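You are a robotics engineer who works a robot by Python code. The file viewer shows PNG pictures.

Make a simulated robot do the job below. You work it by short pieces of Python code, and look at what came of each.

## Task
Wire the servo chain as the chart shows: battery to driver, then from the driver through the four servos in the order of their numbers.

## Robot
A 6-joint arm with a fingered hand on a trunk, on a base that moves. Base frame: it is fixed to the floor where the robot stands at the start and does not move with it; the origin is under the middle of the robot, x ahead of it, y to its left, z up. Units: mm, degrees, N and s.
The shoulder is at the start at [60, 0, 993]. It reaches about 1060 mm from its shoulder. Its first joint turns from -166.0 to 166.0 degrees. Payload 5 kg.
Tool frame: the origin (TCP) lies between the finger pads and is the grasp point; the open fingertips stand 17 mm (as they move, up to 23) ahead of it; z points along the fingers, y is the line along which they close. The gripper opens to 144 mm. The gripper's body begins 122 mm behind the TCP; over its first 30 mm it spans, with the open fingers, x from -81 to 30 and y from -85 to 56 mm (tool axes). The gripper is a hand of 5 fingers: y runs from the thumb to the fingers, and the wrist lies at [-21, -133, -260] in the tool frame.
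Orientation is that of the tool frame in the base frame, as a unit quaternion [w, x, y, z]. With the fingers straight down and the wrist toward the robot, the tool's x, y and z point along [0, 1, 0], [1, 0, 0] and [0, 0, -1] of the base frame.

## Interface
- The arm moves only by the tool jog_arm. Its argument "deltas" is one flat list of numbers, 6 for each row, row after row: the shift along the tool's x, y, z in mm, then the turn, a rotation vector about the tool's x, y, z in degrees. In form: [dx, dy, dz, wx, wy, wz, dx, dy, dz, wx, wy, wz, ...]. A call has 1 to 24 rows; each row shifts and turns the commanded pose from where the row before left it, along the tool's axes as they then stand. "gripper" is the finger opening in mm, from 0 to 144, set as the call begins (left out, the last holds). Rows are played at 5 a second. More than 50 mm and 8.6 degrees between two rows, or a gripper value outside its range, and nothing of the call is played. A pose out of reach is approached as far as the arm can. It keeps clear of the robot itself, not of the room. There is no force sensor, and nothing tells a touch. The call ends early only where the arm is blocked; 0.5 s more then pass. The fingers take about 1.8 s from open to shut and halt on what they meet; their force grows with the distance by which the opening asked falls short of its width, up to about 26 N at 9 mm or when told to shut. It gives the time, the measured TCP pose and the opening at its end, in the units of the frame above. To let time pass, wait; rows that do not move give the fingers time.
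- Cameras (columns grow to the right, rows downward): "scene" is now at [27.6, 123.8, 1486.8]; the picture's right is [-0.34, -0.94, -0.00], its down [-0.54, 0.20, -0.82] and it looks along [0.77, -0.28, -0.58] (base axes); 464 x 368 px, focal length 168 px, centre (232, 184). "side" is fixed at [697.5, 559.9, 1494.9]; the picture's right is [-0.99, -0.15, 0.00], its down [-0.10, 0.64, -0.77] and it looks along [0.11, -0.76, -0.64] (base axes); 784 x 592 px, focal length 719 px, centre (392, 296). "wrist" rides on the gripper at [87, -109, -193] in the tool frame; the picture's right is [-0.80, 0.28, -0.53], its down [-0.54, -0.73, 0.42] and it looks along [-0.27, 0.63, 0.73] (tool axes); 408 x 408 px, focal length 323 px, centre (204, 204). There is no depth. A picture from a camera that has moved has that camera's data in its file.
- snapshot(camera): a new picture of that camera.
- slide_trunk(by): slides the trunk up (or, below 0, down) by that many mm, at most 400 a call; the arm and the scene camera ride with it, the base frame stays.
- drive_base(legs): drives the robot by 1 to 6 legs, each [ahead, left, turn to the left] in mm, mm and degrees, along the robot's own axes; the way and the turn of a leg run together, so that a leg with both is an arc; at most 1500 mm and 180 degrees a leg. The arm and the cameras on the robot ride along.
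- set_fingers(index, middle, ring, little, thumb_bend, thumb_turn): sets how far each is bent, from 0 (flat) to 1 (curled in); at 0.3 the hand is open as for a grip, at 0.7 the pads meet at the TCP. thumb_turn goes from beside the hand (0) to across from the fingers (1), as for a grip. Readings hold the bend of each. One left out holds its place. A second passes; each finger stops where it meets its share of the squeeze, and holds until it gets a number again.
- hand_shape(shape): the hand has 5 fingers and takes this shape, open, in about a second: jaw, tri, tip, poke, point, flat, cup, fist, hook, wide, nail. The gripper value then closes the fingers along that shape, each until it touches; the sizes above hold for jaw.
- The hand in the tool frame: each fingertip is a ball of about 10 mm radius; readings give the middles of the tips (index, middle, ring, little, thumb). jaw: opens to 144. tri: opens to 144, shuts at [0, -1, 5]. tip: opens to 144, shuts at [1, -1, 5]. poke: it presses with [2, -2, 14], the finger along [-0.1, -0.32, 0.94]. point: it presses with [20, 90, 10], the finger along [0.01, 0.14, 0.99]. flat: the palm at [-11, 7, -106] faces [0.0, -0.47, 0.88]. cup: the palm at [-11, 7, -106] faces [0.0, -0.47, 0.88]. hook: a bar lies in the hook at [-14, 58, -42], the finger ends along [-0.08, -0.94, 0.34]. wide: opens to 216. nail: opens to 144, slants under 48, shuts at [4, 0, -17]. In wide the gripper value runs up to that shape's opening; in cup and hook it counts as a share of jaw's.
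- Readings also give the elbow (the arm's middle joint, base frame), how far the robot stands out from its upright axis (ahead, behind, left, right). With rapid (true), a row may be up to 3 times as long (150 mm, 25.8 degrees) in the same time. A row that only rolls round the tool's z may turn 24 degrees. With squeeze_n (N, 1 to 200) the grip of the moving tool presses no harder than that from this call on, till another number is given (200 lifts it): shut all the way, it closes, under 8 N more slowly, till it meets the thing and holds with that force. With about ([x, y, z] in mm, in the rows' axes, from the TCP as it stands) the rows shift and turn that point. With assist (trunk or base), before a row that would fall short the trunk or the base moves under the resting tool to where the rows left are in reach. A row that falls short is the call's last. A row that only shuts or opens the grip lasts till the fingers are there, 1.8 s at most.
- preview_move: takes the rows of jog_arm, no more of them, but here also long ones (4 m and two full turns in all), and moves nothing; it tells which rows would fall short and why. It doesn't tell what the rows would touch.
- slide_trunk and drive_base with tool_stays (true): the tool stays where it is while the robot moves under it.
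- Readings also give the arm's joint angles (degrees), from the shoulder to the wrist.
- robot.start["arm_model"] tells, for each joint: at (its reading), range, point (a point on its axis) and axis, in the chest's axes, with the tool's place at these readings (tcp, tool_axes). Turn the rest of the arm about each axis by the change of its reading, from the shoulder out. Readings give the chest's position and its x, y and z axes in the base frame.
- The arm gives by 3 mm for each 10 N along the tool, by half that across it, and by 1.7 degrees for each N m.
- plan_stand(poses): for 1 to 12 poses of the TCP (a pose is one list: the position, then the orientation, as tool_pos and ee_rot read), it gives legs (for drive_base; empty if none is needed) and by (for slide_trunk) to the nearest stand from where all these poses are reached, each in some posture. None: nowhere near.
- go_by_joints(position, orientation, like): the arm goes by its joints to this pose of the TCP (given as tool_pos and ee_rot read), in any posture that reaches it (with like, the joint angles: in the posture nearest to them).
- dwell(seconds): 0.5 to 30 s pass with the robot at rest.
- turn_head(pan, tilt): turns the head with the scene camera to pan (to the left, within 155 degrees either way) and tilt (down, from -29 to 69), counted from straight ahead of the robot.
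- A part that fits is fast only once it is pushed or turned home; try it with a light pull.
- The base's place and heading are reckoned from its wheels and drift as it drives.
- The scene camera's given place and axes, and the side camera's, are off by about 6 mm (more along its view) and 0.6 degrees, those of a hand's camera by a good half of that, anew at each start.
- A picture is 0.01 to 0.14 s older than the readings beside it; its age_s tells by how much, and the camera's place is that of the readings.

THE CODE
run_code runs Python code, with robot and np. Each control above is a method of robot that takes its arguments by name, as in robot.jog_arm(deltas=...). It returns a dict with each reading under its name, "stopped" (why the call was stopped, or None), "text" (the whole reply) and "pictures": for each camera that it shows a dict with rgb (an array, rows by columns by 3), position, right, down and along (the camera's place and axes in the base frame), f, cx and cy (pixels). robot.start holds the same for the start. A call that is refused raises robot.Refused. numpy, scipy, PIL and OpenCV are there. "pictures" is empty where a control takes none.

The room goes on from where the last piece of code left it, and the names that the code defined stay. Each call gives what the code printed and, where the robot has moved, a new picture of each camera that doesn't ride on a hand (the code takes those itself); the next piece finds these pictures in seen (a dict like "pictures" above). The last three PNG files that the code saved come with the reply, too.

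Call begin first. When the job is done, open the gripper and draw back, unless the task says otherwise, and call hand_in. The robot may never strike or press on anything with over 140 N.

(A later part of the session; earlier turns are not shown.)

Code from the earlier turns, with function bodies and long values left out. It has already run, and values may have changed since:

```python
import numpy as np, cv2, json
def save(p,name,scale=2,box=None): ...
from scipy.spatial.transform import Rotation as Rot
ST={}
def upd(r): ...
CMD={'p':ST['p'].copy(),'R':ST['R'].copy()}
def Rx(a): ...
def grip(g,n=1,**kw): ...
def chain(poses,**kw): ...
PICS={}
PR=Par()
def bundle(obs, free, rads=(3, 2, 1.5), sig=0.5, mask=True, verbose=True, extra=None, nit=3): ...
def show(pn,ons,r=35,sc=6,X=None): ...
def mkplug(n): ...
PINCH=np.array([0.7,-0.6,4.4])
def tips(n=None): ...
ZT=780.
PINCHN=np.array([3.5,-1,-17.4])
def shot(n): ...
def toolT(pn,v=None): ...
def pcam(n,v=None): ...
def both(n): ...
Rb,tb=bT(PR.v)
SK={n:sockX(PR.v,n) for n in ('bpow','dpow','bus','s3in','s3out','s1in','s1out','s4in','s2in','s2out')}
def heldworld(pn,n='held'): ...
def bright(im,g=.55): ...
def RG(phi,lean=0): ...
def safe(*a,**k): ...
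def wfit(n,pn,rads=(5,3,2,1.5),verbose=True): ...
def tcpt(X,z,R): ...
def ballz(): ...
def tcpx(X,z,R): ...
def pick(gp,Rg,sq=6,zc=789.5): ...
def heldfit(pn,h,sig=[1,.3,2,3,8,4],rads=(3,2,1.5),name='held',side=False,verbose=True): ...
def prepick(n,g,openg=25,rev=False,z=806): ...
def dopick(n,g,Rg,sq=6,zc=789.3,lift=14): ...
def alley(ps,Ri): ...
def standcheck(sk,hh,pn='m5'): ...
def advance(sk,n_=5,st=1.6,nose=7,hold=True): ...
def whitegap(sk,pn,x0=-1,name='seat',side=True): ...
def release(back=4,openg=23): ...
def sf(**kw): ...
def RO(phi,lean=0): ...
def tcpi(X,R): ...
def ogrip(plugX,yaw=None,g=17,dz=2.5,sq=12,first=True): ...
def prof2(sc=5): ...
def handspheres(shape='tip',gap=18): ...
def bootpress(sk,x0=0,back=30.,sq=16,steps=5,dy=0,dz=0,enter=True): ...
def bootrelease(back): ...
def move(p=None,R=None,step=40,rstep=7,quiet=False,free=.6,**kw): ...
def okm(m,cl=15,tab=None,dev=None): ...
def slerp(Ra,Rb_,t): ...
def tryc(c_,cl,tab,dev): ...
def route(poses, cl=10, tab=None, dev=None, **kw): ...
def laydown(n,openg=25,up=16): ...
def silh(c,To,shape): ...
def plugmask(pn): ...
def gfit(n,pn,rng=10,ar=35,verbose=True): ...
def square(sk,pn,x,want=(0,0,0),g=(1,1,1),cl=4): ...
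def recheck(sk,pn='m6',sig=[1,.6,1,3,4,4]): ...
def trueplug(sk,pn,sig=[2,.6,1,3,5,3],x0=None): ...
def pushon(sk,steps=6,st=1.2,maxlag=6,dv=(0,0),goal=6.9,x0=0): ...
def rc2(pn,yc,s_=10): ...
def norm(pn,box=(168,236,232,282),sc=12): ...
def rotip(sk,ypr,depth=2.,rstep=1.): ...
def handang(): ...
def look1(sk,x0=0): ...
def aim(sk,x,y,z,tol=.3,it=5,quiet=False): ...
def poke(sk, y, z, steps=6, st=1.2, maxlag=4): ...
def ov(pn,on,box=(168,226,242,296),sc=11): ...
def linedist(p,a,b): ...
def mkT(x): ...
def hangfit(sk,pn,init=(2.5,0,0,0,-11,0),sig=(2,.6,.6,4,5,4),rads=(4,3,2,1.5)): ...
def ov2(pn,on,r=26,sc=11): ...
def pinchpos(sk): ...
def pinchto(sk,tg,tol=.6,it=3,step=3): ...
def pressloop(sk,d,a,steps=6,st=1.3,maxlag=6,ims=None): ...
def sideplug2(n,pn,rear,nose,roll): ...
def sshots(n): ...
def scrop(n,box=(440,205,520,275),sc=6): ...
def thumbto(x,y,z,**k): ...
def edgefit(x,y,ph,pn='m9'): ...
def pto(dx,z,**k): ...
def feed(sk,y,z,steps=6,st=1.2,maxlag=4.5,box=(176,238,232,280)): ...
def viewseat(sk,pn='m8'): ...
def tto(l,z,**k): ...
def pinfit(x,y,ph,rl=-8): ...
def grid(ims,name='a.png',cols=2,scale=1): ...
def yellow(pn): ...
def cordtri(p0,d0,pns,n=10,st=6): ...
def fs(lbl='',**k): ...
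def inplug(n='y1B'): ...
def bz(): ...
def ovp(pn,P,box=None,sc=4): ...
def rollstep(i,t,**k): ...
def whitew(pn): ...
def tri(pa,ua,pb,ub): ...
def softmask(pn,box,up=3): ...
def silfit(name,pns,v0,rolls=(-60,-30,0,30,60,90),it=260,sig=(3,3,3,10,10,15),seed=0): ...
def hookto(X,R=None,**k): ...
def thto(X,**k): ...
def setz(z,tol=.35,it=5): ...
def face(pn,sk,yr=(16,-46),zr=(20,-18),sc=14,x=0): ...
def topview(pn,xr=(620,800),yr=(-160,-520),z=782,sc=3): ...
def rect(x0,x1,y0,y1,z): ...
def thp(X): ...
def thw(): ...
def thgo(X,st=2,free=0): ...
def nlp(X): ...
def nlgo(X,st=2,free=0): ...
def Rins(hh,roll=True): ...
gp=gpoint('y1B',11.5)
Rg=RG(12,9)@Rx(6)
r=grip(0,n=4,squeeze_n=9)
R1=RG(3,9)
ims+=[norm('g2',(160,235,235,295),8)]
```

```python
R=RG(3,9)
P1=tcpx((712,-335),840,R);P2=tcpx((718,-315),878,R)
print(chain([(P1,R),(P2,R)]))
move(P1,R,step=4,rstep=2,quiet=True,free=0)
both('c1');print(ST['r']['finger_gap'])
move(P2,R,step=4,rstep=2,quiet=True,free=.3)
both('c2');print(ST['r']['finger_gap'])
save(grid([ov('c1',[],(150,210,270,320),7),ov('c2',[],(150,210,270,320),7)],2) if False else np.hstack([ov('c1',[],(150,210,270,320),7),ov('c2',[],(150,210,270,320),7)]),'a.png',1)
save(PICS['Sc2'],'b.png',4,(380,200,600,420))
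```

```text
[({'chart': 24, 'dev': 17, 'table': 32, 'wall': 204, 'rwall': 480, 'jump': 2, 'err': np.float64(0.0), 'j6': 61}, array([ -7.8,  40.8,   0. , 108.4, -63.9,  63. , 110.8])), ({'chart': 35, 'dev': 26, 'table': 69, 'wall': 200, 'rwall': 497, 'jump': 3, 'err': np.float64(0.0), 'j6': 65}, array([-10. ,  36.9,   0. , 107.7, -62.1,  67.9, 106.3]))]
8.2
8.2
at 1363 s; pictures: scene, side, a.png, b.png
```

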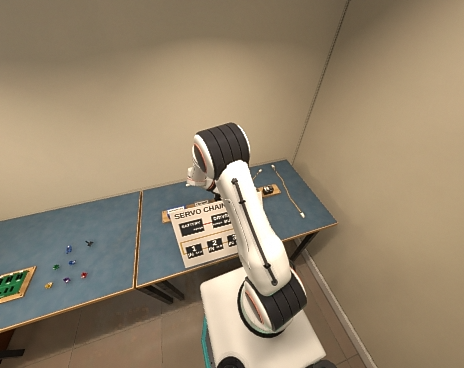

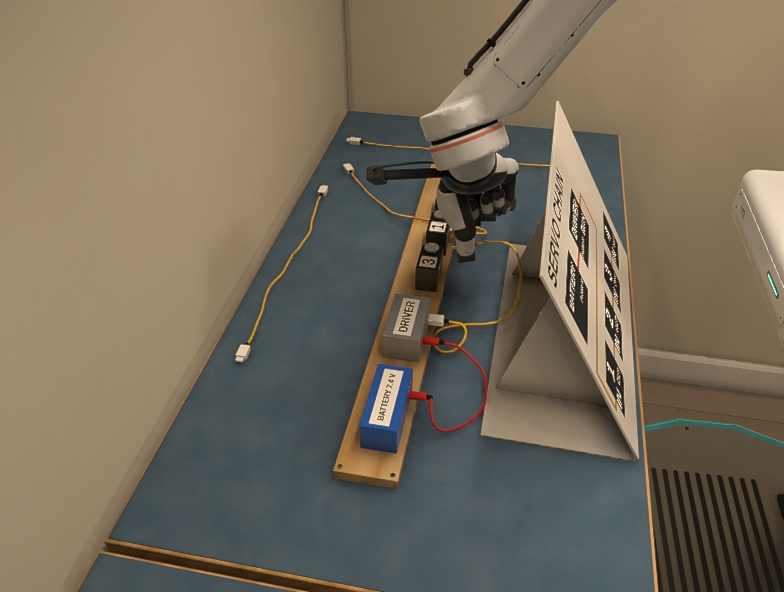

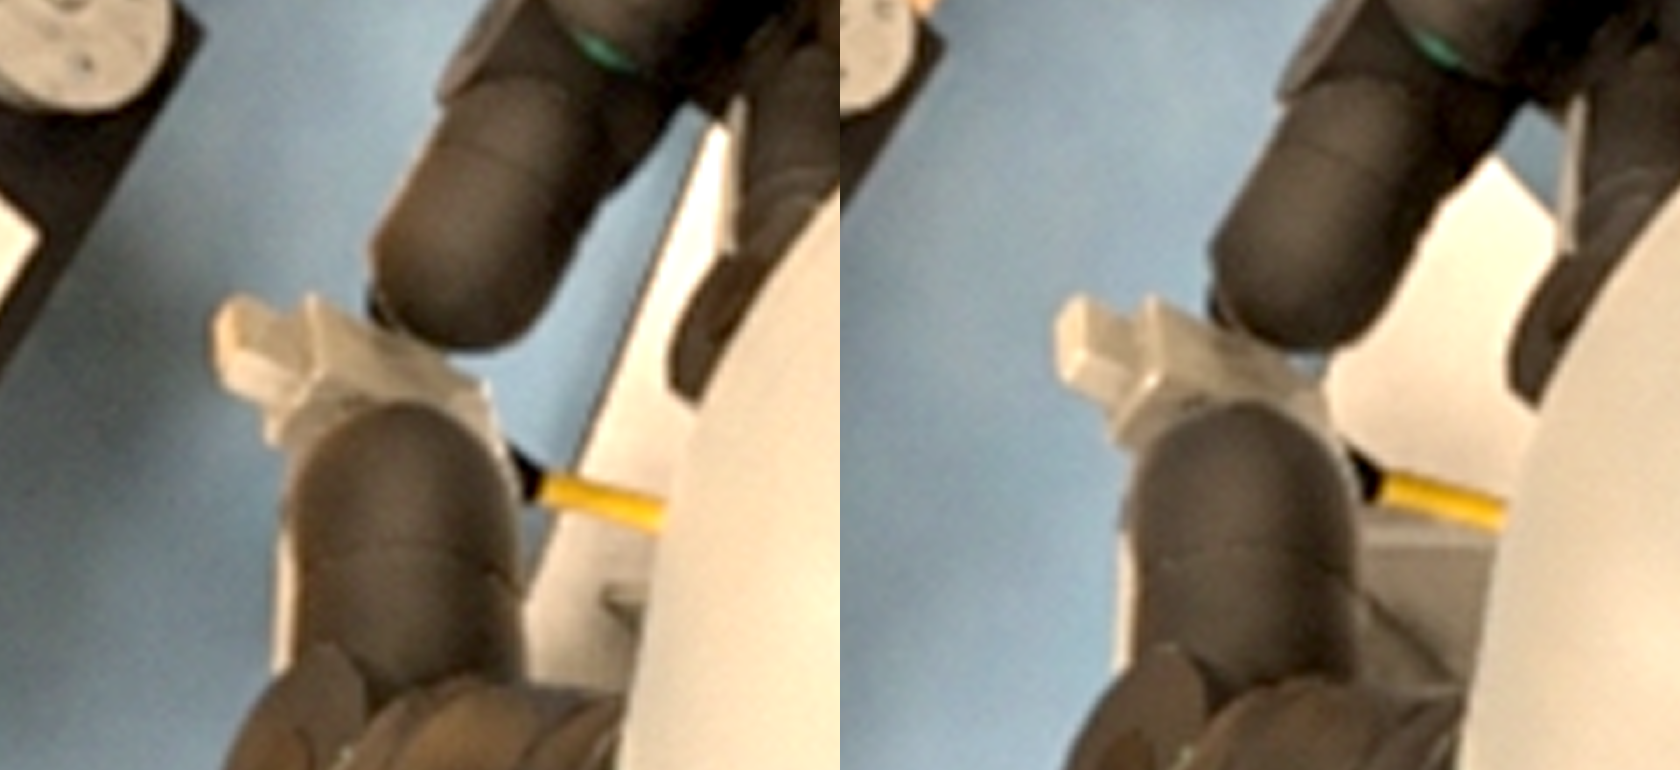

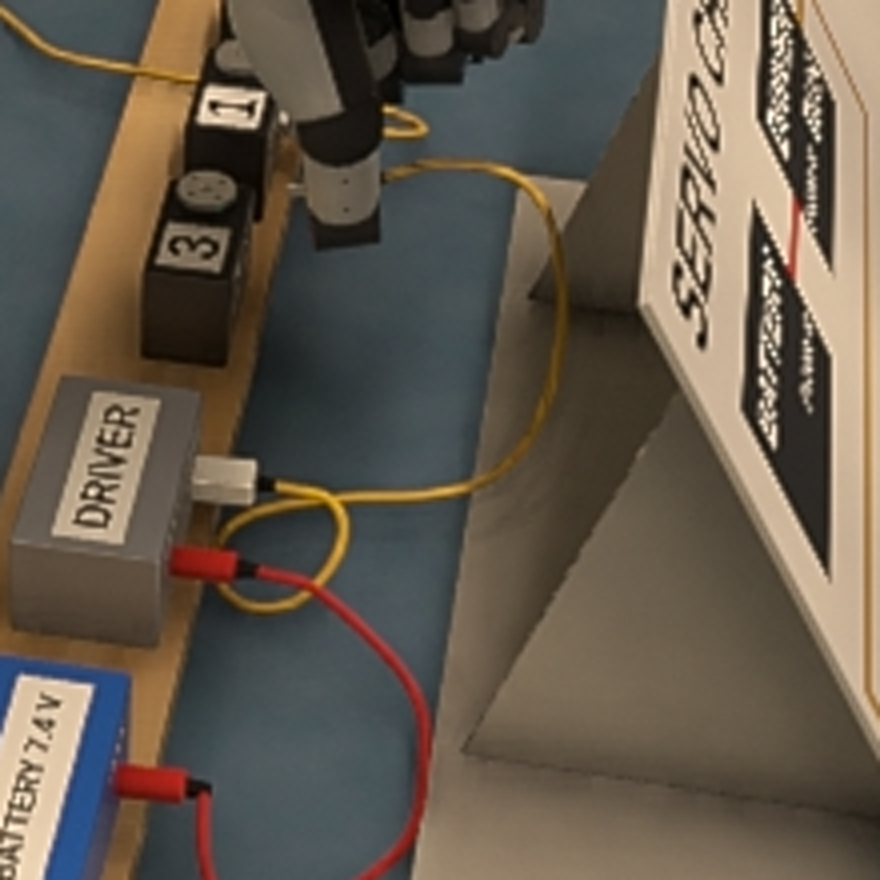

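```python
ims=[]
for n in ('c0','c1','c2'):
    im=PICS[n]['rgb'][244:284,176:228].astype(np.float32);lo,hi=np.percentile(im,1),np.percentile(im,99)
    im=(np.clip((im-lo)/(hi-lo),0,1)**.8*255).astype(np.uint8);ims.append(cv2.resize(im,None,fx=12,fy=12,interpolation=cv2.INTER_LANCZOS4))
save(np.hstack(ims),'a.png',1)
ims=[]
for r0 in (0,30,60,90):
    h=np.array([20.9,1.7,10,10,-9,r0]);im=heldfit('c2',h,sig=[3,2,3,8,8,8],name='tmp');ims.append(im)
save(np.hstack(ims),'b.png',1)
```

```text
held@ c2 [21.2, 1.3, 10.1, 3.1, -15.2, 3.9] +- [0.9, 1.2, 2.1, 2.5, 2.2, 4.3] gap 8.2
  held@ c2 [19.2, 3.0, 9.0, 9.2, -6.8, 33.6] +- [0.9, 1.2, 2.0, 2.0, 2.9, 1.7] gap 8.2
  held@ c2 [20.6, 2.8, 10.4, 16.8, -11.0, 68.8] +- [0.7, 1.1, 1.7, 1.1, 1.1, 1.3] gap 8.2
  held@ c2 [20.5, 1.1, 10.1, 4.7, -9.9, 88.3] +- [0.8, 1.2, 1.9, 2.2, 2.0, 2.4] gap 8.2
at 1363 s; pictures: a.png, b.png
```

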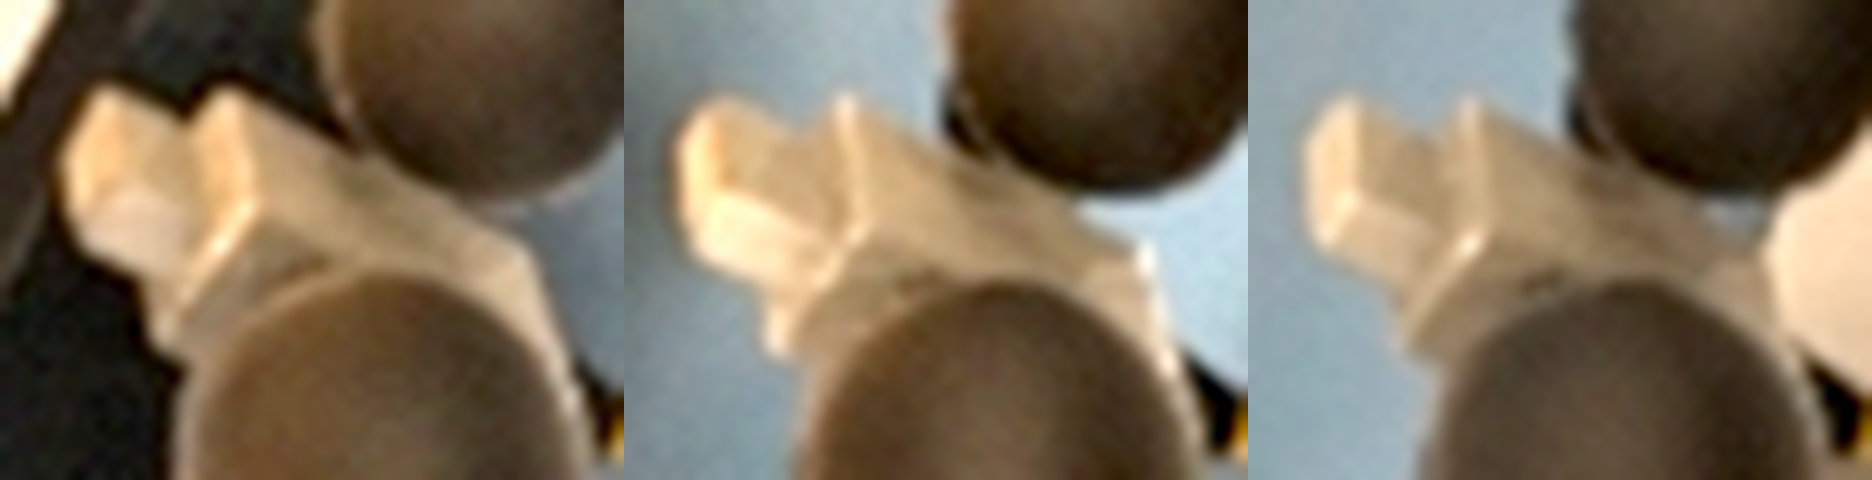

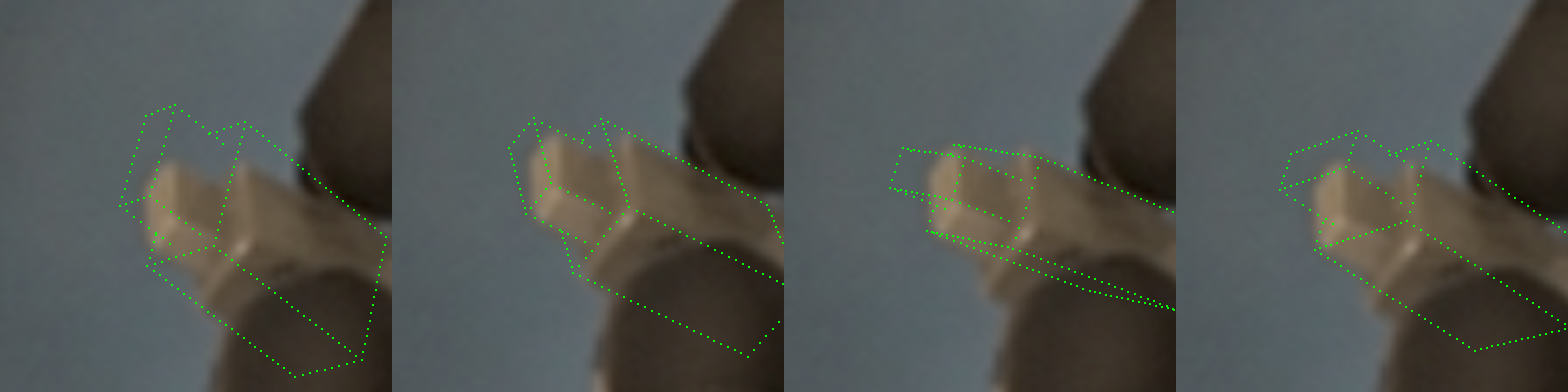

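```python
R=RG(0,7)
P1=tcpx((800,-305),880,R);P2=tcpx((895,-300),860,RG(0,3))
print(chain([(P1,R),(P2,RG(0,3))]))
move(P1,R,step=5,rstep=1.5,quiet=True,free=0)
both('c3');print(ST['r']['finger_gap'])
move(P2,RG(0,3),step=5,rstep=1.5,quiet=True,free=.3)
both('c4');print(ST['r']['finger_gap'])
save(np.hstack([ov('c3',[],(150,210,270,320),7),ov('c4',[],(150,210,270,320),7)]),'a.png',1)
save(np.hstack([PICS['Sc3']['rgb'][200:420,300:560],PICS['Sc4']['rgb'][200:420,300:560]]),'b.png',3.5)
```

```text
[({'chart': 54, 'dev': 23, 'table': 88, 'wall': 118, 'rwall': 510, 'jump': 5, 'err': np.float64(0.0), 'j6': 70}, array([ -9.5,  45.9,   0. ,  90.2, -61.1,  75.5, 100.3])), ({'chart': 126, 'dev': 29, 'table': 70, 'wall': 36, 'rwall': 523, 'jump': 6, 'err': np.float64(0.0), 'j6': 76}, array([ -8.9,  58.9,   0. ,  68.8, -62.2,  79.7,  95.6]))]
8.2
8.2
at 1371 s; pictures: scene, side, a.png, b.png
```

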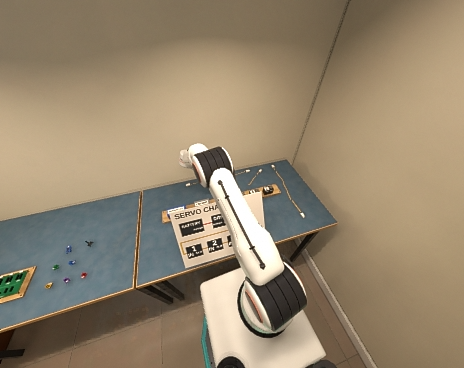

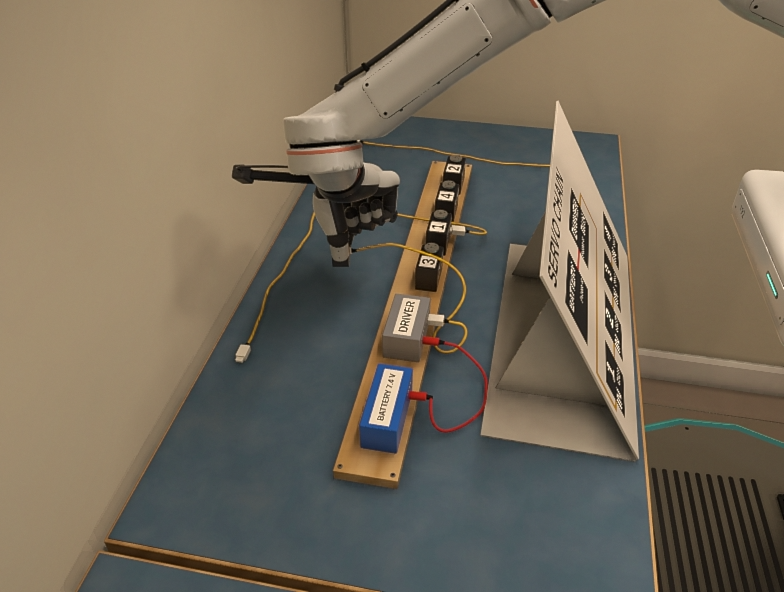

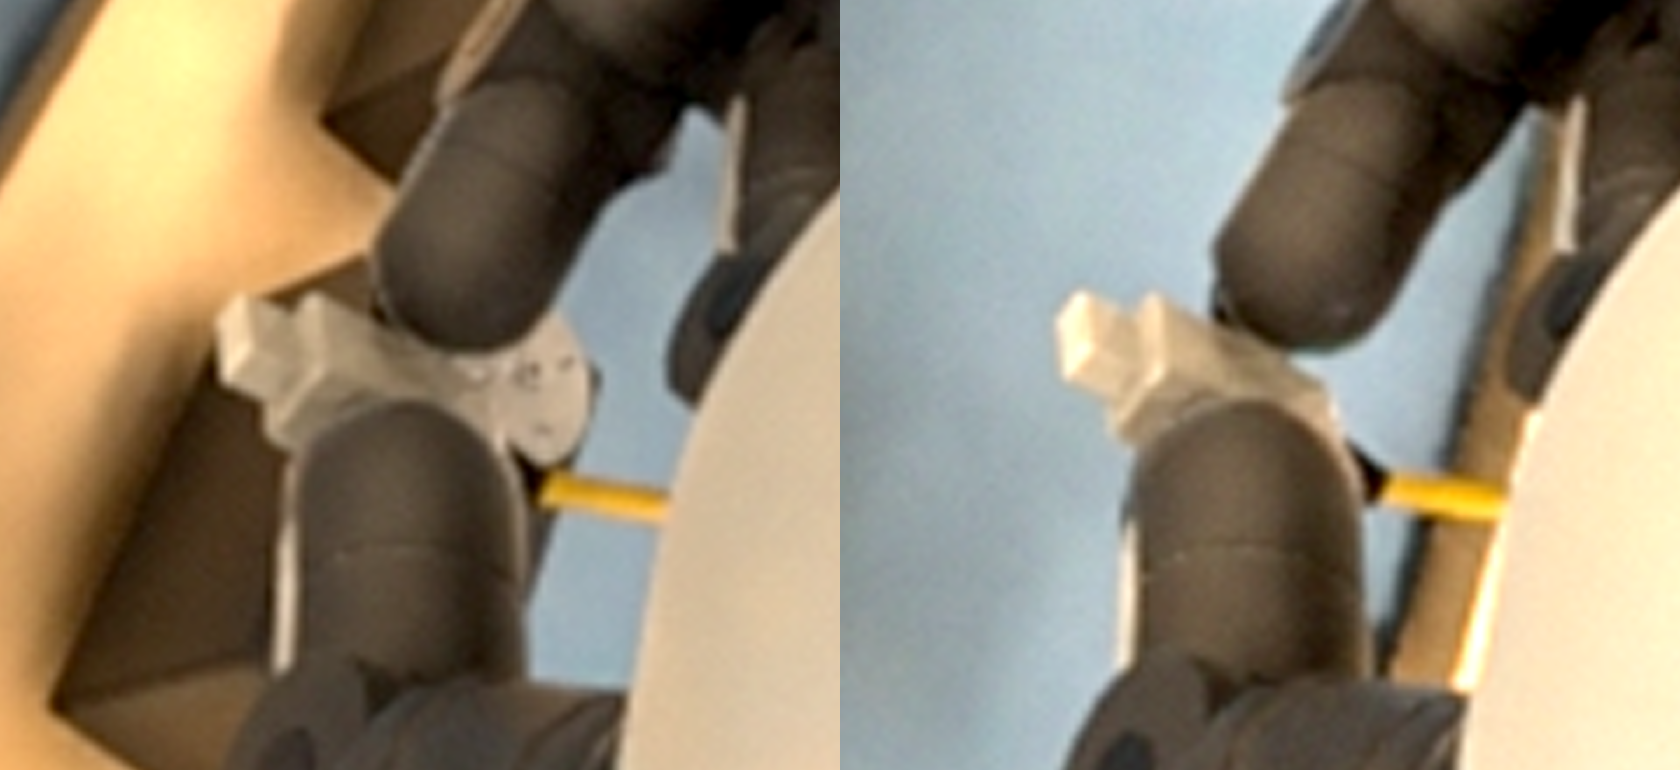

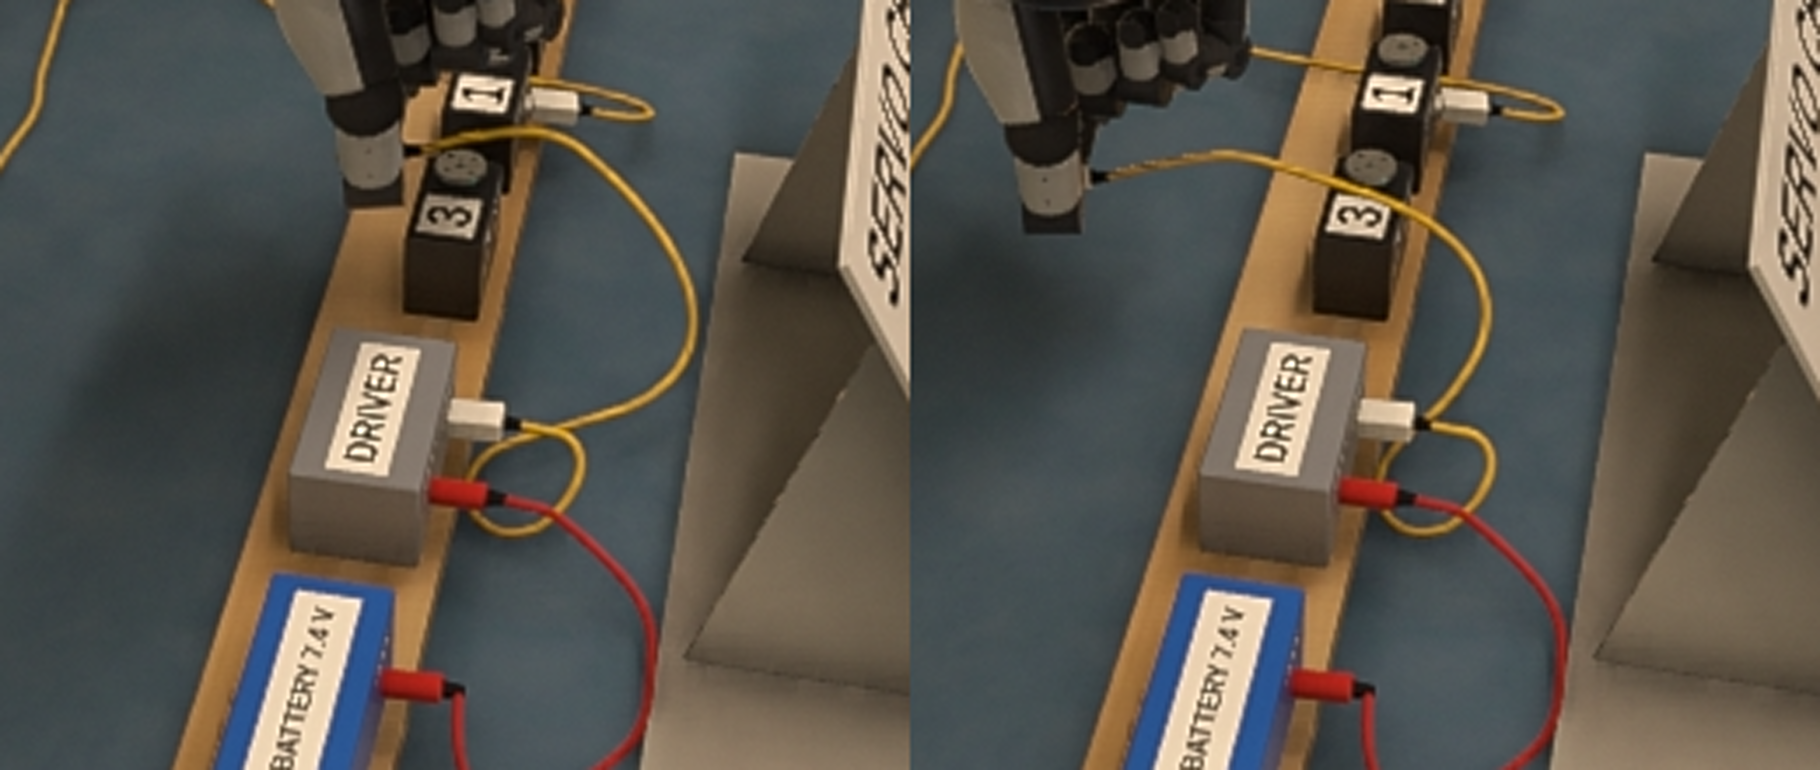

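```python
R=RG(0,1)@Rx(-6)
P1=tcpx((903,-300),800,R)
print(chain([(P1,R)]))
move(P1,R,step=4,rstep=1.5,quiet=True,free=0)
setz(793.0)
both('c5');h=np.array([19.2,3,9,9,-7,33]);im1=heldfit('c5',h)
Rw,tw=heldworld('c5');print(tw,np.round(Rot.from_matrix(Rw).as_euler('ZYX',degrees=True),1))
grip(14,n=3);shot('c6');grip(25,n=3);shot('c7')
move(CMD['p']+[0,0,16],step=4,quiet=True);both('c8')
save(np.hstack([ov(n,[],(150,200,270,320),4) for n in ('c5','c6','c7','c8')]),'a.png',1)
save(PICS['Sc8'],'b.png',4,(280,200,520,400))
```

```text
[({'chart': 84, 'dev': 25, 'table': 7, 'wall': 35, 'rwall': 533, 'jump': 3, 'err': np.float64(0.0), 'j6': 79}, array([-11. ,  67.7,   0. ,  63.9, -68.9,  79.8, 103.6]))]
ballz 794.68 cmd-meas [-1.   2.  -8.8]
  held@ c5 [18.8, 3.0, 8.5, 9.1, -7.9, 36.3] +- [0.4, 0.3, 0.6, 1.6, 2.1, 2.0] gap 10.8
[ 918.3 -298.8  785.2] [ 9.8 -6.5 30.3]
at 1382 s; pictures: scene, side, a.png, b.png
```

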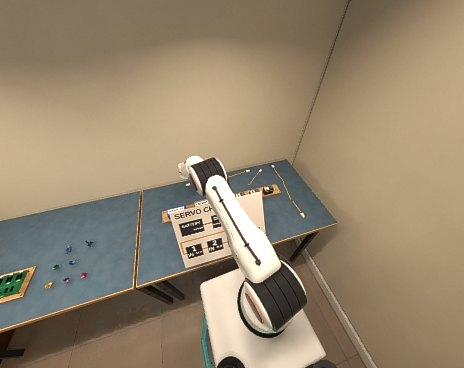

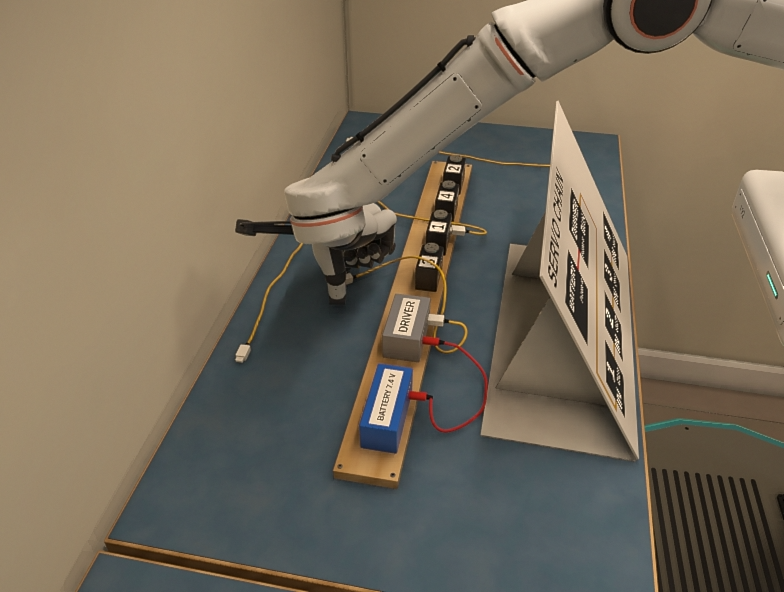

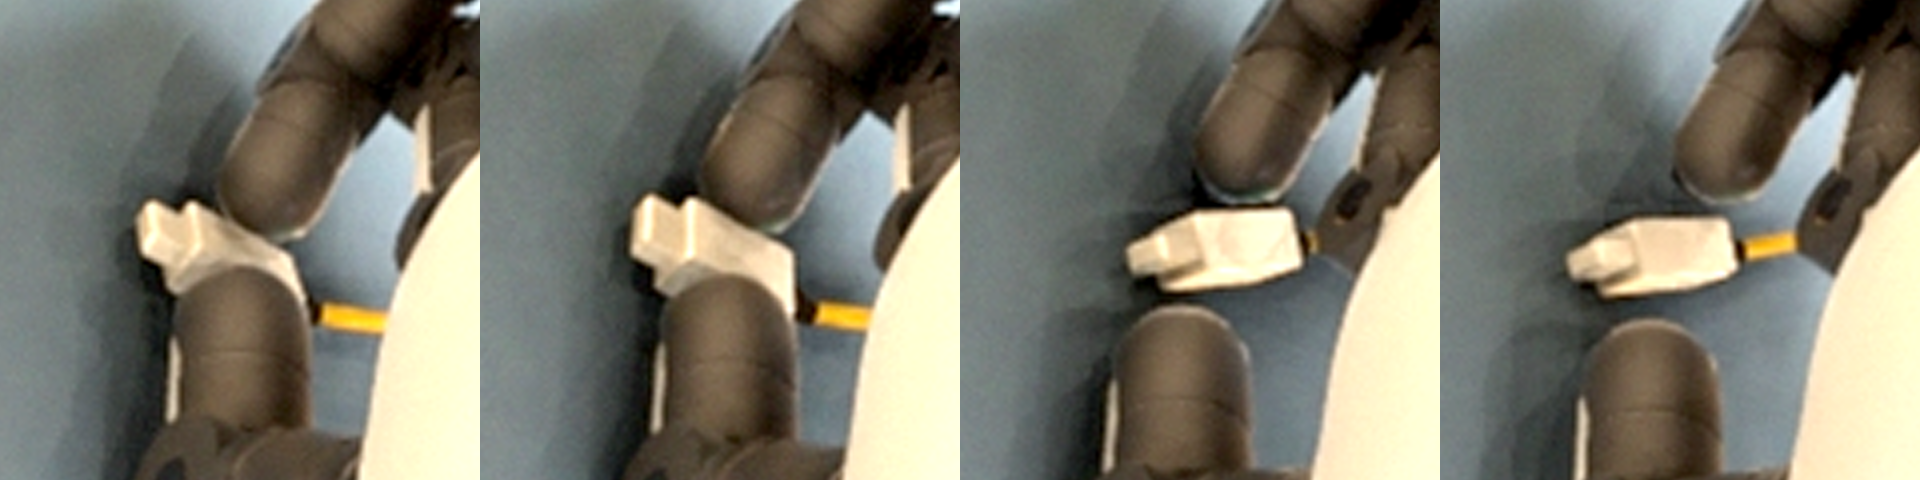

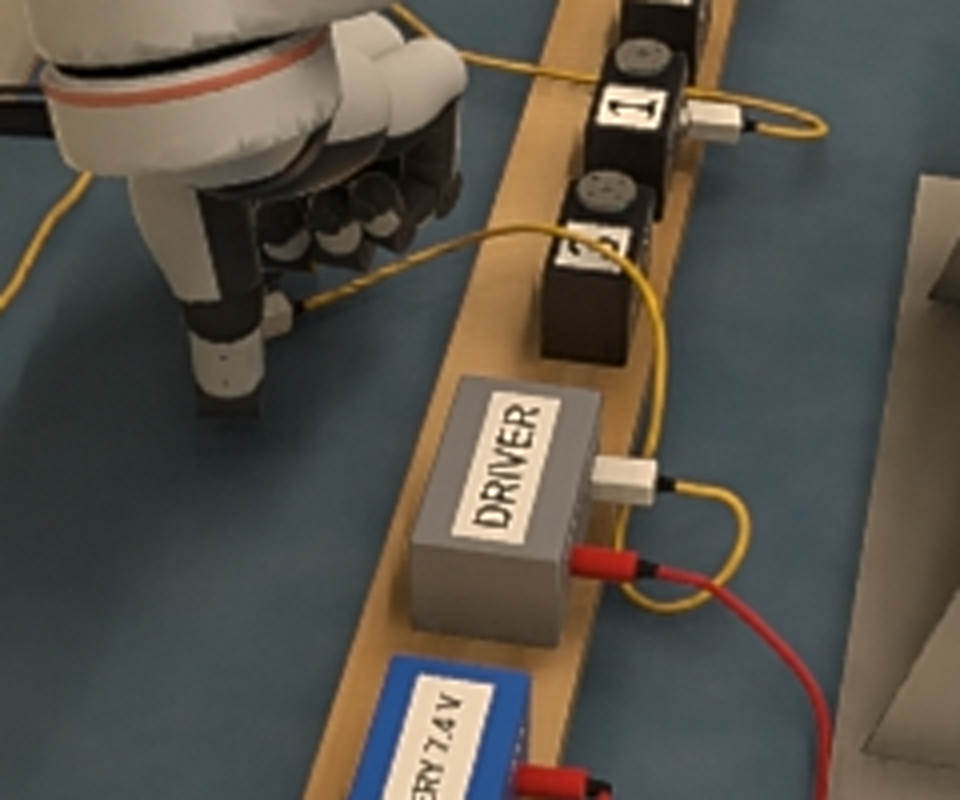

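```python
ims=[]
for r0 in (0,30,60,90,120,150):
    PR.add('t6',[915,-298,786,-15,10,r0],[8,8,3,15,15,15]);mkplug('t6')
    SD=bundle([('c8','t6')],['t6'],rads=(6,4,3,2,1.5),verbose=False)
    print(r0,np.round(PR.v['t6'],1),np.round(SD['t6'],1));ims.append(bright(show('c8',['t6'],28,9),.8))
save(np.vstack([np.hstack(ims[:3]),np.hstack(ims[3:])]),'a.png',1)
```

```text
0 [ 916.4 -298.   785.8  -11.6    3.    17.2] [1.3 2.1 2.8 1.7 2.5 2. ]
30 [ 916.7 -297.4  785.9   -9.     8.1   27.8] [1.3 2.1 2.8 1.5 2.1 1.4]
60 [ 915.  -298.6  786.   -17.4   11.9   55. ] [1.2 2.  2.8 2.  2.  2.2]
90 [ 917.1 -296.1  785.9  -14.3   18.1   87.2] [1.3 2.2 2.8 3.9 5.  3.5]
120 [ 916.8 -296.2  785.7   -6.1    6.1  127.8] [1.3 2.1 2.8 2.2 3.1 2.2]
150 [ 914.9 -299.2  786.   -16.9   11.2  139.1] [1.3 2.2 2.8 2.2 2.5 2.6]
at 1382 s; pictures: a.png
```

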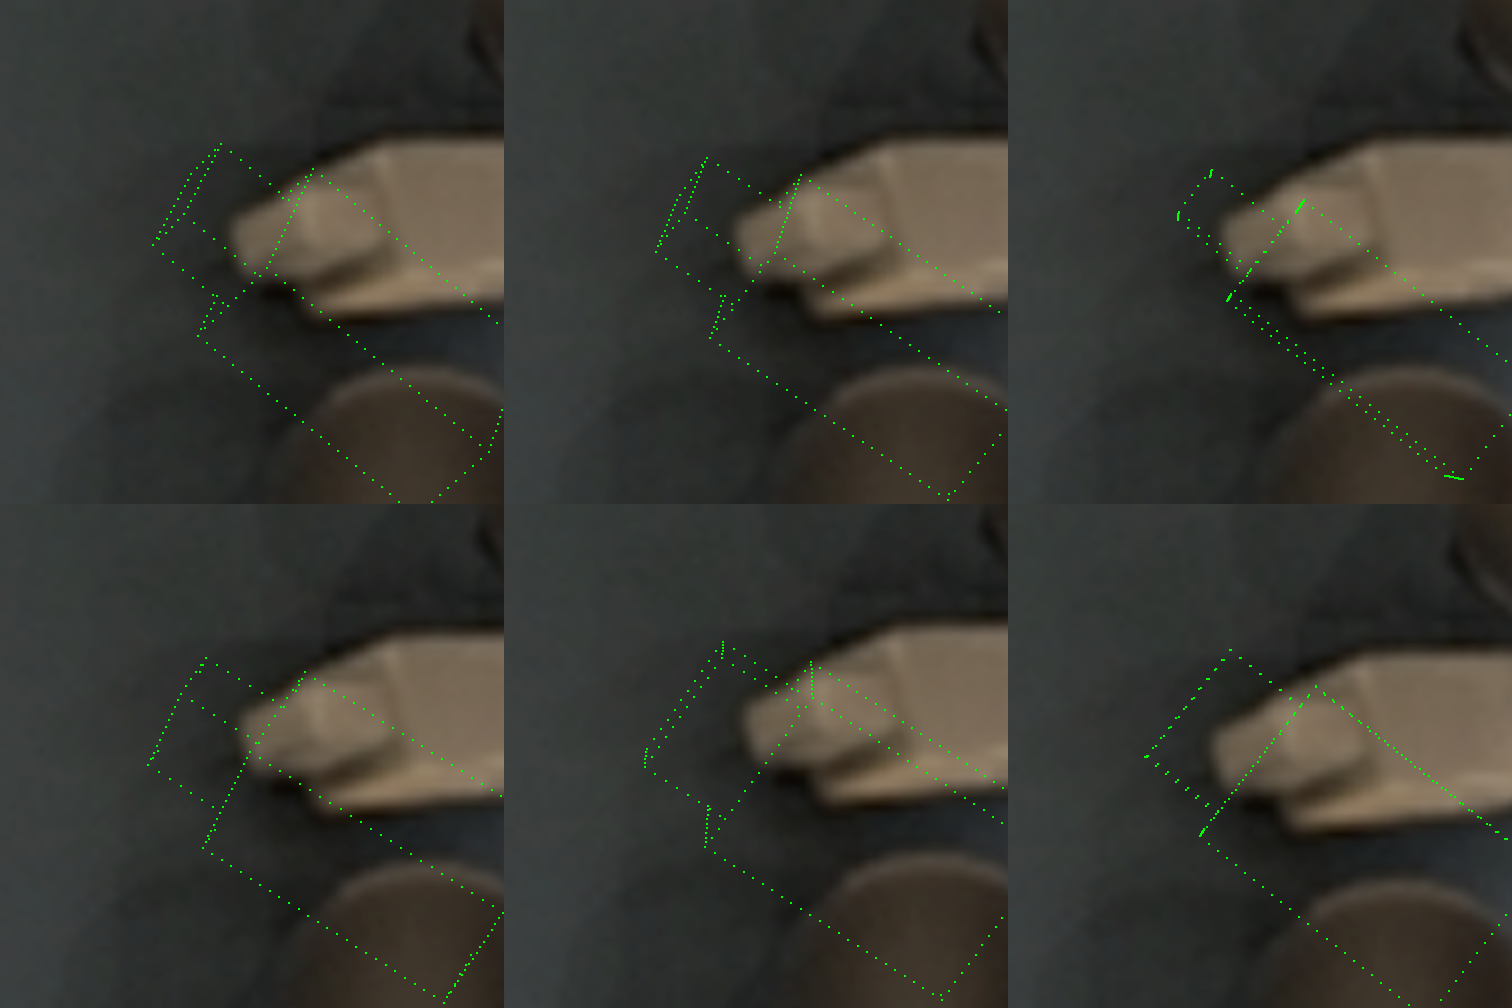

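```python
def lowz(R):
    C=np.array([[x,y,z] for x in (0,-22) for y in (-7.1,7.1) for z in (-4.4,4.4)]+[[7,y,z] for y in (-5.2,5.2) for z in (-2,2)])
    return -(C@R.T)[:,2].min()
def search6(pn,c0,yaws,pitches,rolls,rng=6,top=4):
    w=plugmask(pn);c=pcam(pn);L=[]
    for a in yaws:
      for p_ in pitches:
        for r in rolls:
            R=Rot.from_euler('ZYX',[a,p_,r],degrees=True).as_matrix();z=ZT+lowz(R)
            for dx in np.arange(-rng,rng+1,3.):
              for dy in np.arange(-rng,rng+1,3.):
                t=np.array([c0[0]+dx,c0[1]+dy,0])+R[:,0]*11;t[2]=z
                L.append(((silh(c,(R,t),w.shape)*w).sum(),*t,a,p_,r))
    L.sort(reverse=True);return L
L=search6('c8',(903,-303),range(10,50,10),(0,10),range(0,180,15),6)
seenr=set();ims=[]
for l in L:
    if l[6] in seenr: continue
    seenr.add(l[6]);PR.add('t6',l[1:],[4,4,1,10,8,10]);mkplug('t6')
    SD=bundle([('c8','t6')],['t6'],rads=(3,2,1.5),verbose=False)
    print(np.round(l,1),np.round(PR.v['t6'],1));ims.append(bright(show('c8',['t6'],32,8,X=np.array([903,-303,786])),.8))
    if len(ims)==6: break
save(np.vstack([np.hstack(ims[:3]),np.hstack(ims[3:])]),'a.png',1)
```

```text
[ 468.   909.5 -303.5  787.1   30.     0.    90. ] [ 911.2 -302.2  787.5   33.2    1.3   85. ]
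[ 460.   911.4 -301.9  788.3   40.     0.    60. ] [ 910.7 -301.5  788.2   40.1    2.1   57.5]
[ 452.   912.4 -300.6  787.9   30.    10.    75. ] [ 912.  -300.9  788.2   32.4    4.4   81.7]
[ 410.   911.4 -301.9  788.1   40.     0.    45. ] [ 910.5 -301.7  788.    40.8    1.7   56.6]
[ 389.   909.5 -303.5  788.    30.     0.   105. ] [ 910.8 -302.6  788.    33.6   -2.3   88.9]
[ 365.   909.5 -303.5  787.4   30.     0.   150. ] [ 909.  -303.2  787.5   33.4    1.4  158.1]
at 1382 s; pictures: a.png
```

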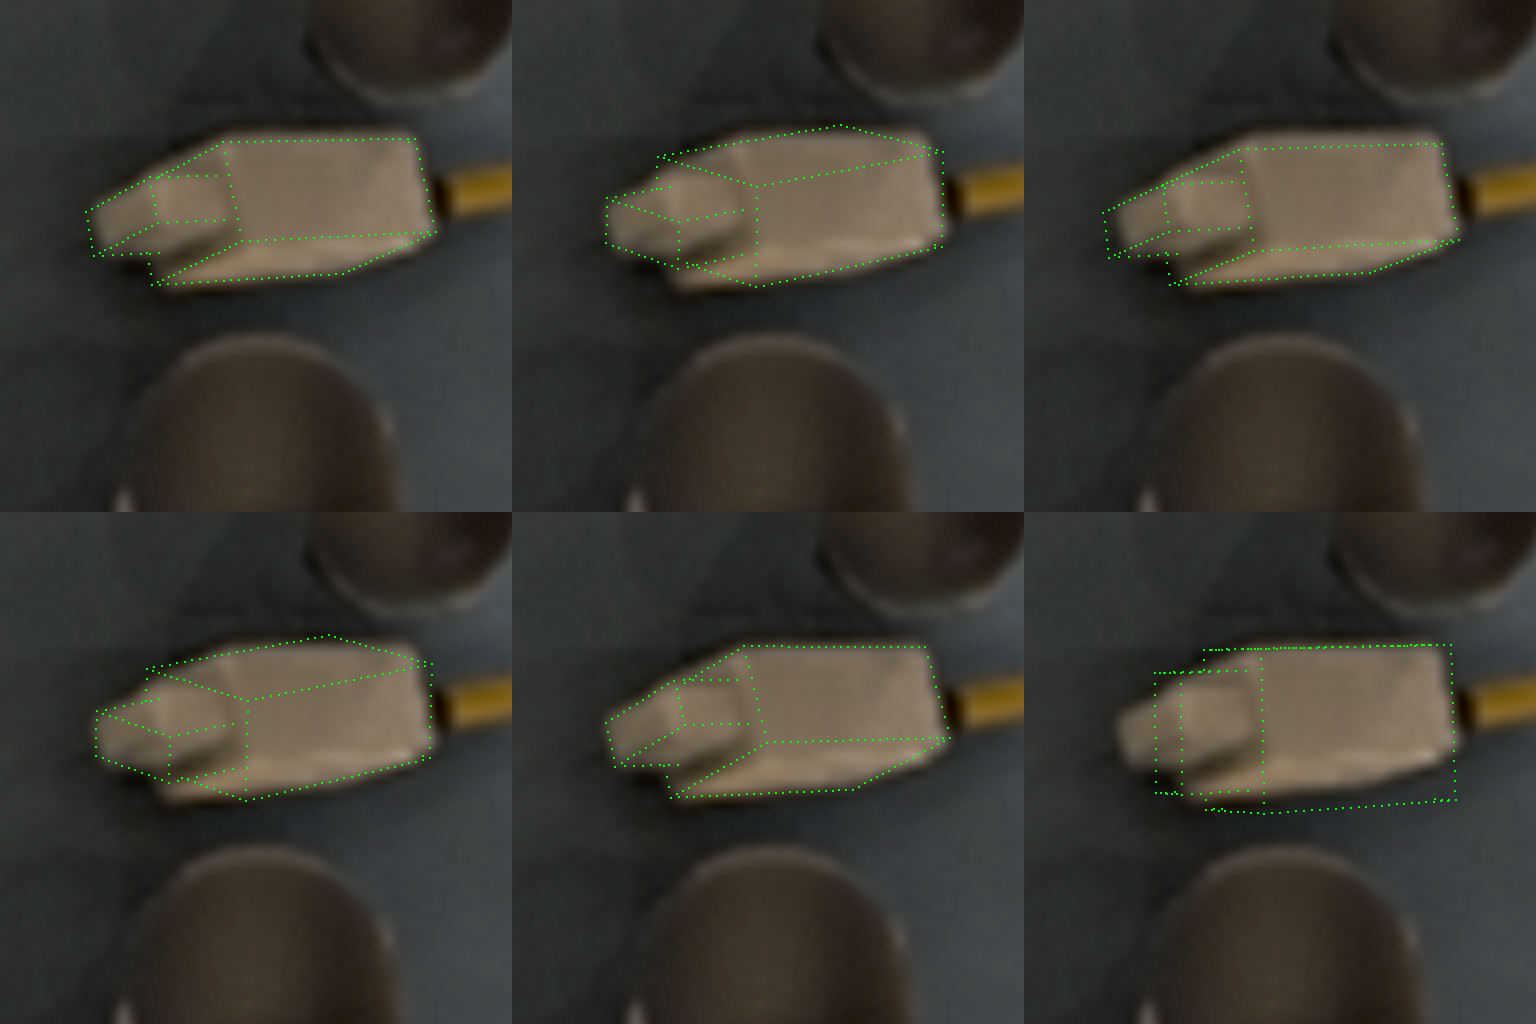

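```python
ks=[k for k in PICS if 'gap' in PICS[k]]
print(len(ks))
for k in ks:
    if k.startswith('k') and int(k[1:])%3==0: 
        P=PICS[k];Rt,t=toolT(k);pin=t+Rt@(PINCHN if P['shape']=='nail' else PINCH)
        sk=min(SK,key=lambda s:np.linalg.norm(SK[s]-pin))
        print(k,P['shape'],P['gap'],sk,np.round(Rb.T@(pin-SK[sk]),1).tolist(),np.round(Rot.from_matrix(Rb.T@Rt@np.diag([1.,-1,-1])).as_euler('ZYX',degrees=True),1).tolist(),P['tips'].tolist())
```

```text
236
k3 nail 5.4 dpow [-20.6, 1.7, 6.6] [-0.1, 0.1, 0.2] [[4.9, 12.9, -16.0], [3.0, -15.0, -17.6]]
k6 nail 5.1 dpow [-16.7, 1.5, 7.5] [-0.1, 0.1, 0.1] [[4.6, 11.8, -17.3], [3.9, -14.2, -17.6]]
k9 nail 3.7 dpow [-13.5, 0.6, 6.2] [-0.2, -0.0, 0.1] [[5.4, 12.5, -16.3], [2.5, -12.8, -18.3]]
k12 nail 4.3 dpow [-19.8, 0.0, -1.7] [-0.2, 0.3, -0.0] [[5.8, 10.2, -15.8], [3.6, -15.4, -20.0]]
k15 nail 4.1 dpow [-18.3, -0.8, -2.8] [-0.3, 0.1, -0.0] [[5.8, 10.2, -15.8], [1.4, -14.8, -19.2]]
k18 nail 4.0 dpow [-14.4, -0.2, -1.4] [-0.3, 0.2, -0.1] [[5.8, 10.2, -15.8], [2.0, -15.1, -19.6]]
k21 nail 1.9 bpow [-32.6, -0.2, 10.0] [-3.2, 0.2, 0.3] [[4.7, 10.3, -14.6], [3.1, -15.0, -18.2]]
k24 nail 1.9 bpow [-27.4, -0.0, 9.8] [-3.3, 0.1, 0.3] [[4.7, 10.3, -14.6], [3.1, -15.0, -18.2]]
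k27 nail 1.8 bpow [-23.6, -0.3, 10.1] [-3.2, 0.0, 0.3] [[4.7, 10.3, -14.6], [3.1, -15.0, -18.2]]
k30 nail 1.9 bpow [-20.0, -1.2, 10.4] [-3.2, 0.1, 0.3] [[4.7, 10.3, -14.6], [2.3, -14.3, -18.4]]
k33 nail 4.0 bpow [-21.7, 1.1, 1.5] [-0.0, -0.1, 0.3] [[6.9, 10.3, -14.8], [2.9, -13.9, -17.9]]
k36 nail 3.9 bpow [-19.6, 0.7, 0.4] [-0.1, -0.2, 0.3] [[6.9, 10.3, -14.8], [1.9, -15.0, -19.7]]
k39 nail 3.8 bpow [-15.7, 0.9, 0.7] [-0.1, -0.1, 0.3] [[6.9, 10.3, -14.8], [1.9, -15.0, -19.7]]
k42 nail 9.6 bus [-27.3, 1.5, 8.3] [0.9, -0.1, 0.1] [[5.8, 14.7, -15.6], [2.6, -17.3, -18.6]]
k45 nail 9.6 bus [-24.3, 1.4, 7.4] [1.0, -0.1, 0.1] [[5.8, 14.7, -15.6], [2.6, -17.3, -18.6]]
k48 nail 9.6 bus [-20.1, 0.9, 8.2] [1.0, -0.1, 0.1] [[5.8, 14.7, -15.6], [2.6, -17.3, -18.6]]
k51 nail 9.0 bus [-16.8, 1.4, 8.4] [0.9, -0.0, 0.1] [[4.3, 13.9, -16.2], [1.6, -15.9, -17.8]]
k54 nail 8.9 bus [-14.3, 1.2, 8.3] [1.3, -0.2, -0.0] [[4.3, 13.9, -16.2], [2.2, -15.3, -17.5]]
k57 fingers 27.7 bus [-22.5, 20.7, -5.0] [-6.6, 0.0, -16.3] [[9.5, 35.4, 5.8], [-0.4, -5.7, 3.1]]
k60 fingers 27.4 bus [-19.8, 20.6, -5.2] [-6.6, 0.2, -16.4] [[9.5, 35.4, 5.8], [-1.8, -5.9, 3.0]]
k63 tip 0.2 bus [-31.0, 0.8, -0.5] [-0.1, 0.1, 0.1] [[2.4, 9.5, 7.0], [-1.1, -10.5, 4.9]]
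k66 tip 0.2 bus [-30.2, 0.3, -0.7] [-0.2, 0.3, 0.0] [[2.5, 9.5, 6.7], [-1.1, -10.5, 4.9]]
k69 tip 0.1 dpow [-30.6, 0.4, -1.6] [-0.2, 0.1, 0.1] [[1.6, 8.9, 5.4], [-0.7, -12.8, 4.1]]
k72 tip 0.1 dpow [-29.3, 0.2, -1.9] [0.1, 0.4, -0.1] [[1.9, 9.3, 6.6], [-0.9, -11.8, 4.0]]
k75 nail 9.1 s1in [-33.3, 3.3, 8.1] [2.7, 1.0, -6.1] [[4.8, 13.4, -16.7], [3.3, -16.6, -17.9]]
k78 nail 9.1 s1in [-27.3, 1.5, 7.6] [2.6, 1.3, -8.4] [[4.8, 13.4, -16.7], [3.3, -16.6, -17.9]]
k81 nail 9.1 s1in [-22.7, 2.3, 6.9] [2.6, 1.4, -8.4] [[4.8, 13.4, -16.7], [3.3, -16.6, -17.9]]
k84 nail 9.1 s1in [-19.4, 2.5, 7.0] [2.5, 1.4, -8.4] [[4.8, 13.4, -16.7], [3.3, -16.6, -17.9]]
k87 nail 8.5 s1in [-19.2, 2.6, 7.7] [2.6, 1.4, -8.4] [[4.8, 13.4, -16.7], [3.7, -16.7, -17.9]]
k90 nail 8.4 s1in [-19.3, 2.9, 6.6] [2.5, 1.3, -8.4] [[4.8, 13.4, -16.7], [3.7, -16.7, -17.9]]
k93 nail 8.1 s1in [-19.1, 2.6, 7.0] [2.6, 1.4, -8.5] [[4.6, 13.0, -16.2], [3.7, -16.7, -17.9]]
k96 nail 8.1 s1in [-18.0, 2.4, 7.0] [2.4, 1.4, -8.4] [[4.6, 13.0, -16.2], [3.3, -16.1, -18.1]]
k99 nail 7.9 s1in [-30.9, 0.5, 7.6] [6.2, 1.8, -7.9] [[4.6, 13.0, -16.2], [4.8, -16.5, -17.4]]
k102 nail 7.9 s1in [-27.3, 1.3, 8.3] [6.3, 1.7, -8.0] [[4.6, 13.0, -16.2], [4.8, -16.5, -17.4]]
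k105 nail 7.9 s1in [-24.1, 1.2, 8.4] [6.3, 1.7, -8.0] [[4.6, 13.0, -16.2], [4.1, -16.0, -17.8]]
k108 nail 8.0 s1in [-21.2, 0.5, 8.6] [6.3, 1.8, -7.9] [[4.6, 13.0, -16.2], [4.1, -16.0, -17.8]]
k111 nail 8.0 s1in [-19.0, 0.5, 7.7] [6.2, 1.8, -8.0] [[4.6, 13.0, -16.2], [3.0, -15.8, -18.3]]
k114 nail 8.2 s1in [-17.9, -1.1, 7.6] [6.5, 1.0, -3.0] [[4.6, 13.0, -16.2], [3.0, -16.0, -18.3]]
k117 nail 8.3 s1in [-19.2, 0.6, 7.6] [6.5, 1.0, -2.9] [[4.6, 13.0, -16.2], [4.2, -16.2, -17.6]]
k120 nail 8.3 s1in [-19.6, 2.7, 7.6] [6.4, 1.1, -2.9] [[4.6, 13.0, -16.2], [4.2, -16.2, -17.6]]
k123 nail 8.3 s1in [-25.6, 0.9, 9.3] [6.5, 1.1, -2.9] [[5.1, 13.2, -16.3], [4.2, -16.2, -17.6]]
k126 nail 6.6 s1in [-20.7, 0.7, 9.8] [6.5, 1.1, -2.9] [[3.5, 12.9, -15.3], [2.6, -15.6, -18.7]]
k129 nail 6.5 s1in [-18.3, 0.7, 9.4] [6.5, 1.1, -2.9] [[3.5, 12.9, -15.3], [2.6, -15.6, -18.7]]
k132 nail 7.0 s1in [-16.6, 0.5, 9.0] [6.4, 1.0, -2.9] [[4.6, 12.6, -15.1], [1.8, -16.0, -17.5]]
k135 nail 7.0 s1in [-14.1, 0.6, 9.1] [6.2, 1.0, -2.9] [[4.6, 12.6, -15.1], [2.7, -16.7, -17.9]]
k138 nail 11.8 s1in [-14.4, 0.8, 9.6] [6.3, 1.0, -3.0] [[4.0, 16.1, -15.8], [3.1, -18.0, -16.8]]
k141 tip 15.0 s1in [-35.6, -2.4, -7.5] [-0.1, 2.0, -2.1] [[1.0, 16.7, 3.9], [-0.4, -19.5, 4.1]]
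k144 tip 0.1 s1in [-36.9, -0.5, 0.2] [-0.1, 2.0, -2.1] [[1.8, 9.4, 6.9], [-0.9, -10.8, 5.5]]
k147 tip 0.1 s1in [-39.1, -2.7, 1.0] [-0.9, 2.4, -7.0] [[7.9, 9.4, 7.1], [2.5, -9.4, 4.6]]
k150 tip 0.1 s1in [-39.1, -1.2, 1.2] [-1.0, 2.3, -7.1] [[7.7, 10.7, 7.6], [1.3, -8.3, 5.6]]
k153 nail 10.0 s1out [-27.1, 1.9, 7.2] [0.6, -0.6, -0.0] [[3.9, 15.7, -15.9], [3.6, -16.0, -17.3]]
k156 nail 10.0 s1out [-24.8, 1.4, 7.0] [0.6, -0.8, -0.0] [[3.8, 15.2, -16.8], [3.6, -16.0, -17.3]]
k159 nail 10.6 s1out [-22.1, 1.6, 7.0] [0.5, -0.8, 0.1] [[5.3, 14.8, -16.6], [3.6, -16.0, -17.3]]
k162 nail 9.0 s1out [-20.0, 1.3, 7.3] [0.5, -0.7, -0.0] [[3.4, 13.9, -15.7], [2.9, -16.7, -17.7]]
k165 nail 9.0 s1out [-17.1, 1.6, 7.2] [0.4, -0.8, 0.0] [[3.4, 13.9, -15.7], [1.1, -15.6, -18.0]]
k168 nail 9.0 s1out [-13.5, 1.7, 7.6] [0.4, -0.9, 0.1] [[3.4, 13.9, -15.7], [2.2, -15.0, -17.7]]
k171 nail 8.9 s1out [-12.6, 1.7, 7.4] [0.3, -0.7, -0.1] [[3.4, 13.9, -15.7], [2.2, -15.0, -17.7]]
k174 nail 3.6 s1in [-33.2, -0.8, 12.0] [-1.8, -3.0, 0.4] [[4.3, 12.0, -15.1], [3.3, -16.8, -16.9]]
k177 nail 3.6 s1in [-27.6, -0.6, 13.2] [-1.9, -3.0, 0.3] [[4.3, 12.0, -15.1], [3.3, -16.8, -16.9]]
k180 nail 3.4 s1in [-24.9, -1.3, 13.4] [-1.9, -2.9, 0.2] [[4.3, 12.0, -15.1], [3.3, -16.8, -16.9]]
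k183 nail 3.4 s1in [-22.9, -1.4, 13.2] [-1.9, -3.0, 0.3] [[4.3, 12.0, -15.1], [3.3, -16.8, -16.9]]
k186 nail 3.6 s1in [-21.7, -0.7, 12.4] [-2.0, -3.0, 0.2] [[4.3, 12.0, -15.1], [1.5, -16.4, -17.4]]
k189 nail 2.9 s1in [-19.6, -0.6, 12.5] [-2.0, -2.9, 0.2] [[4.9, 10.8, -14.7], [2.0, -15.8, -16.5]]
at 1382 s; pictures: none, as the robot has not moved
```

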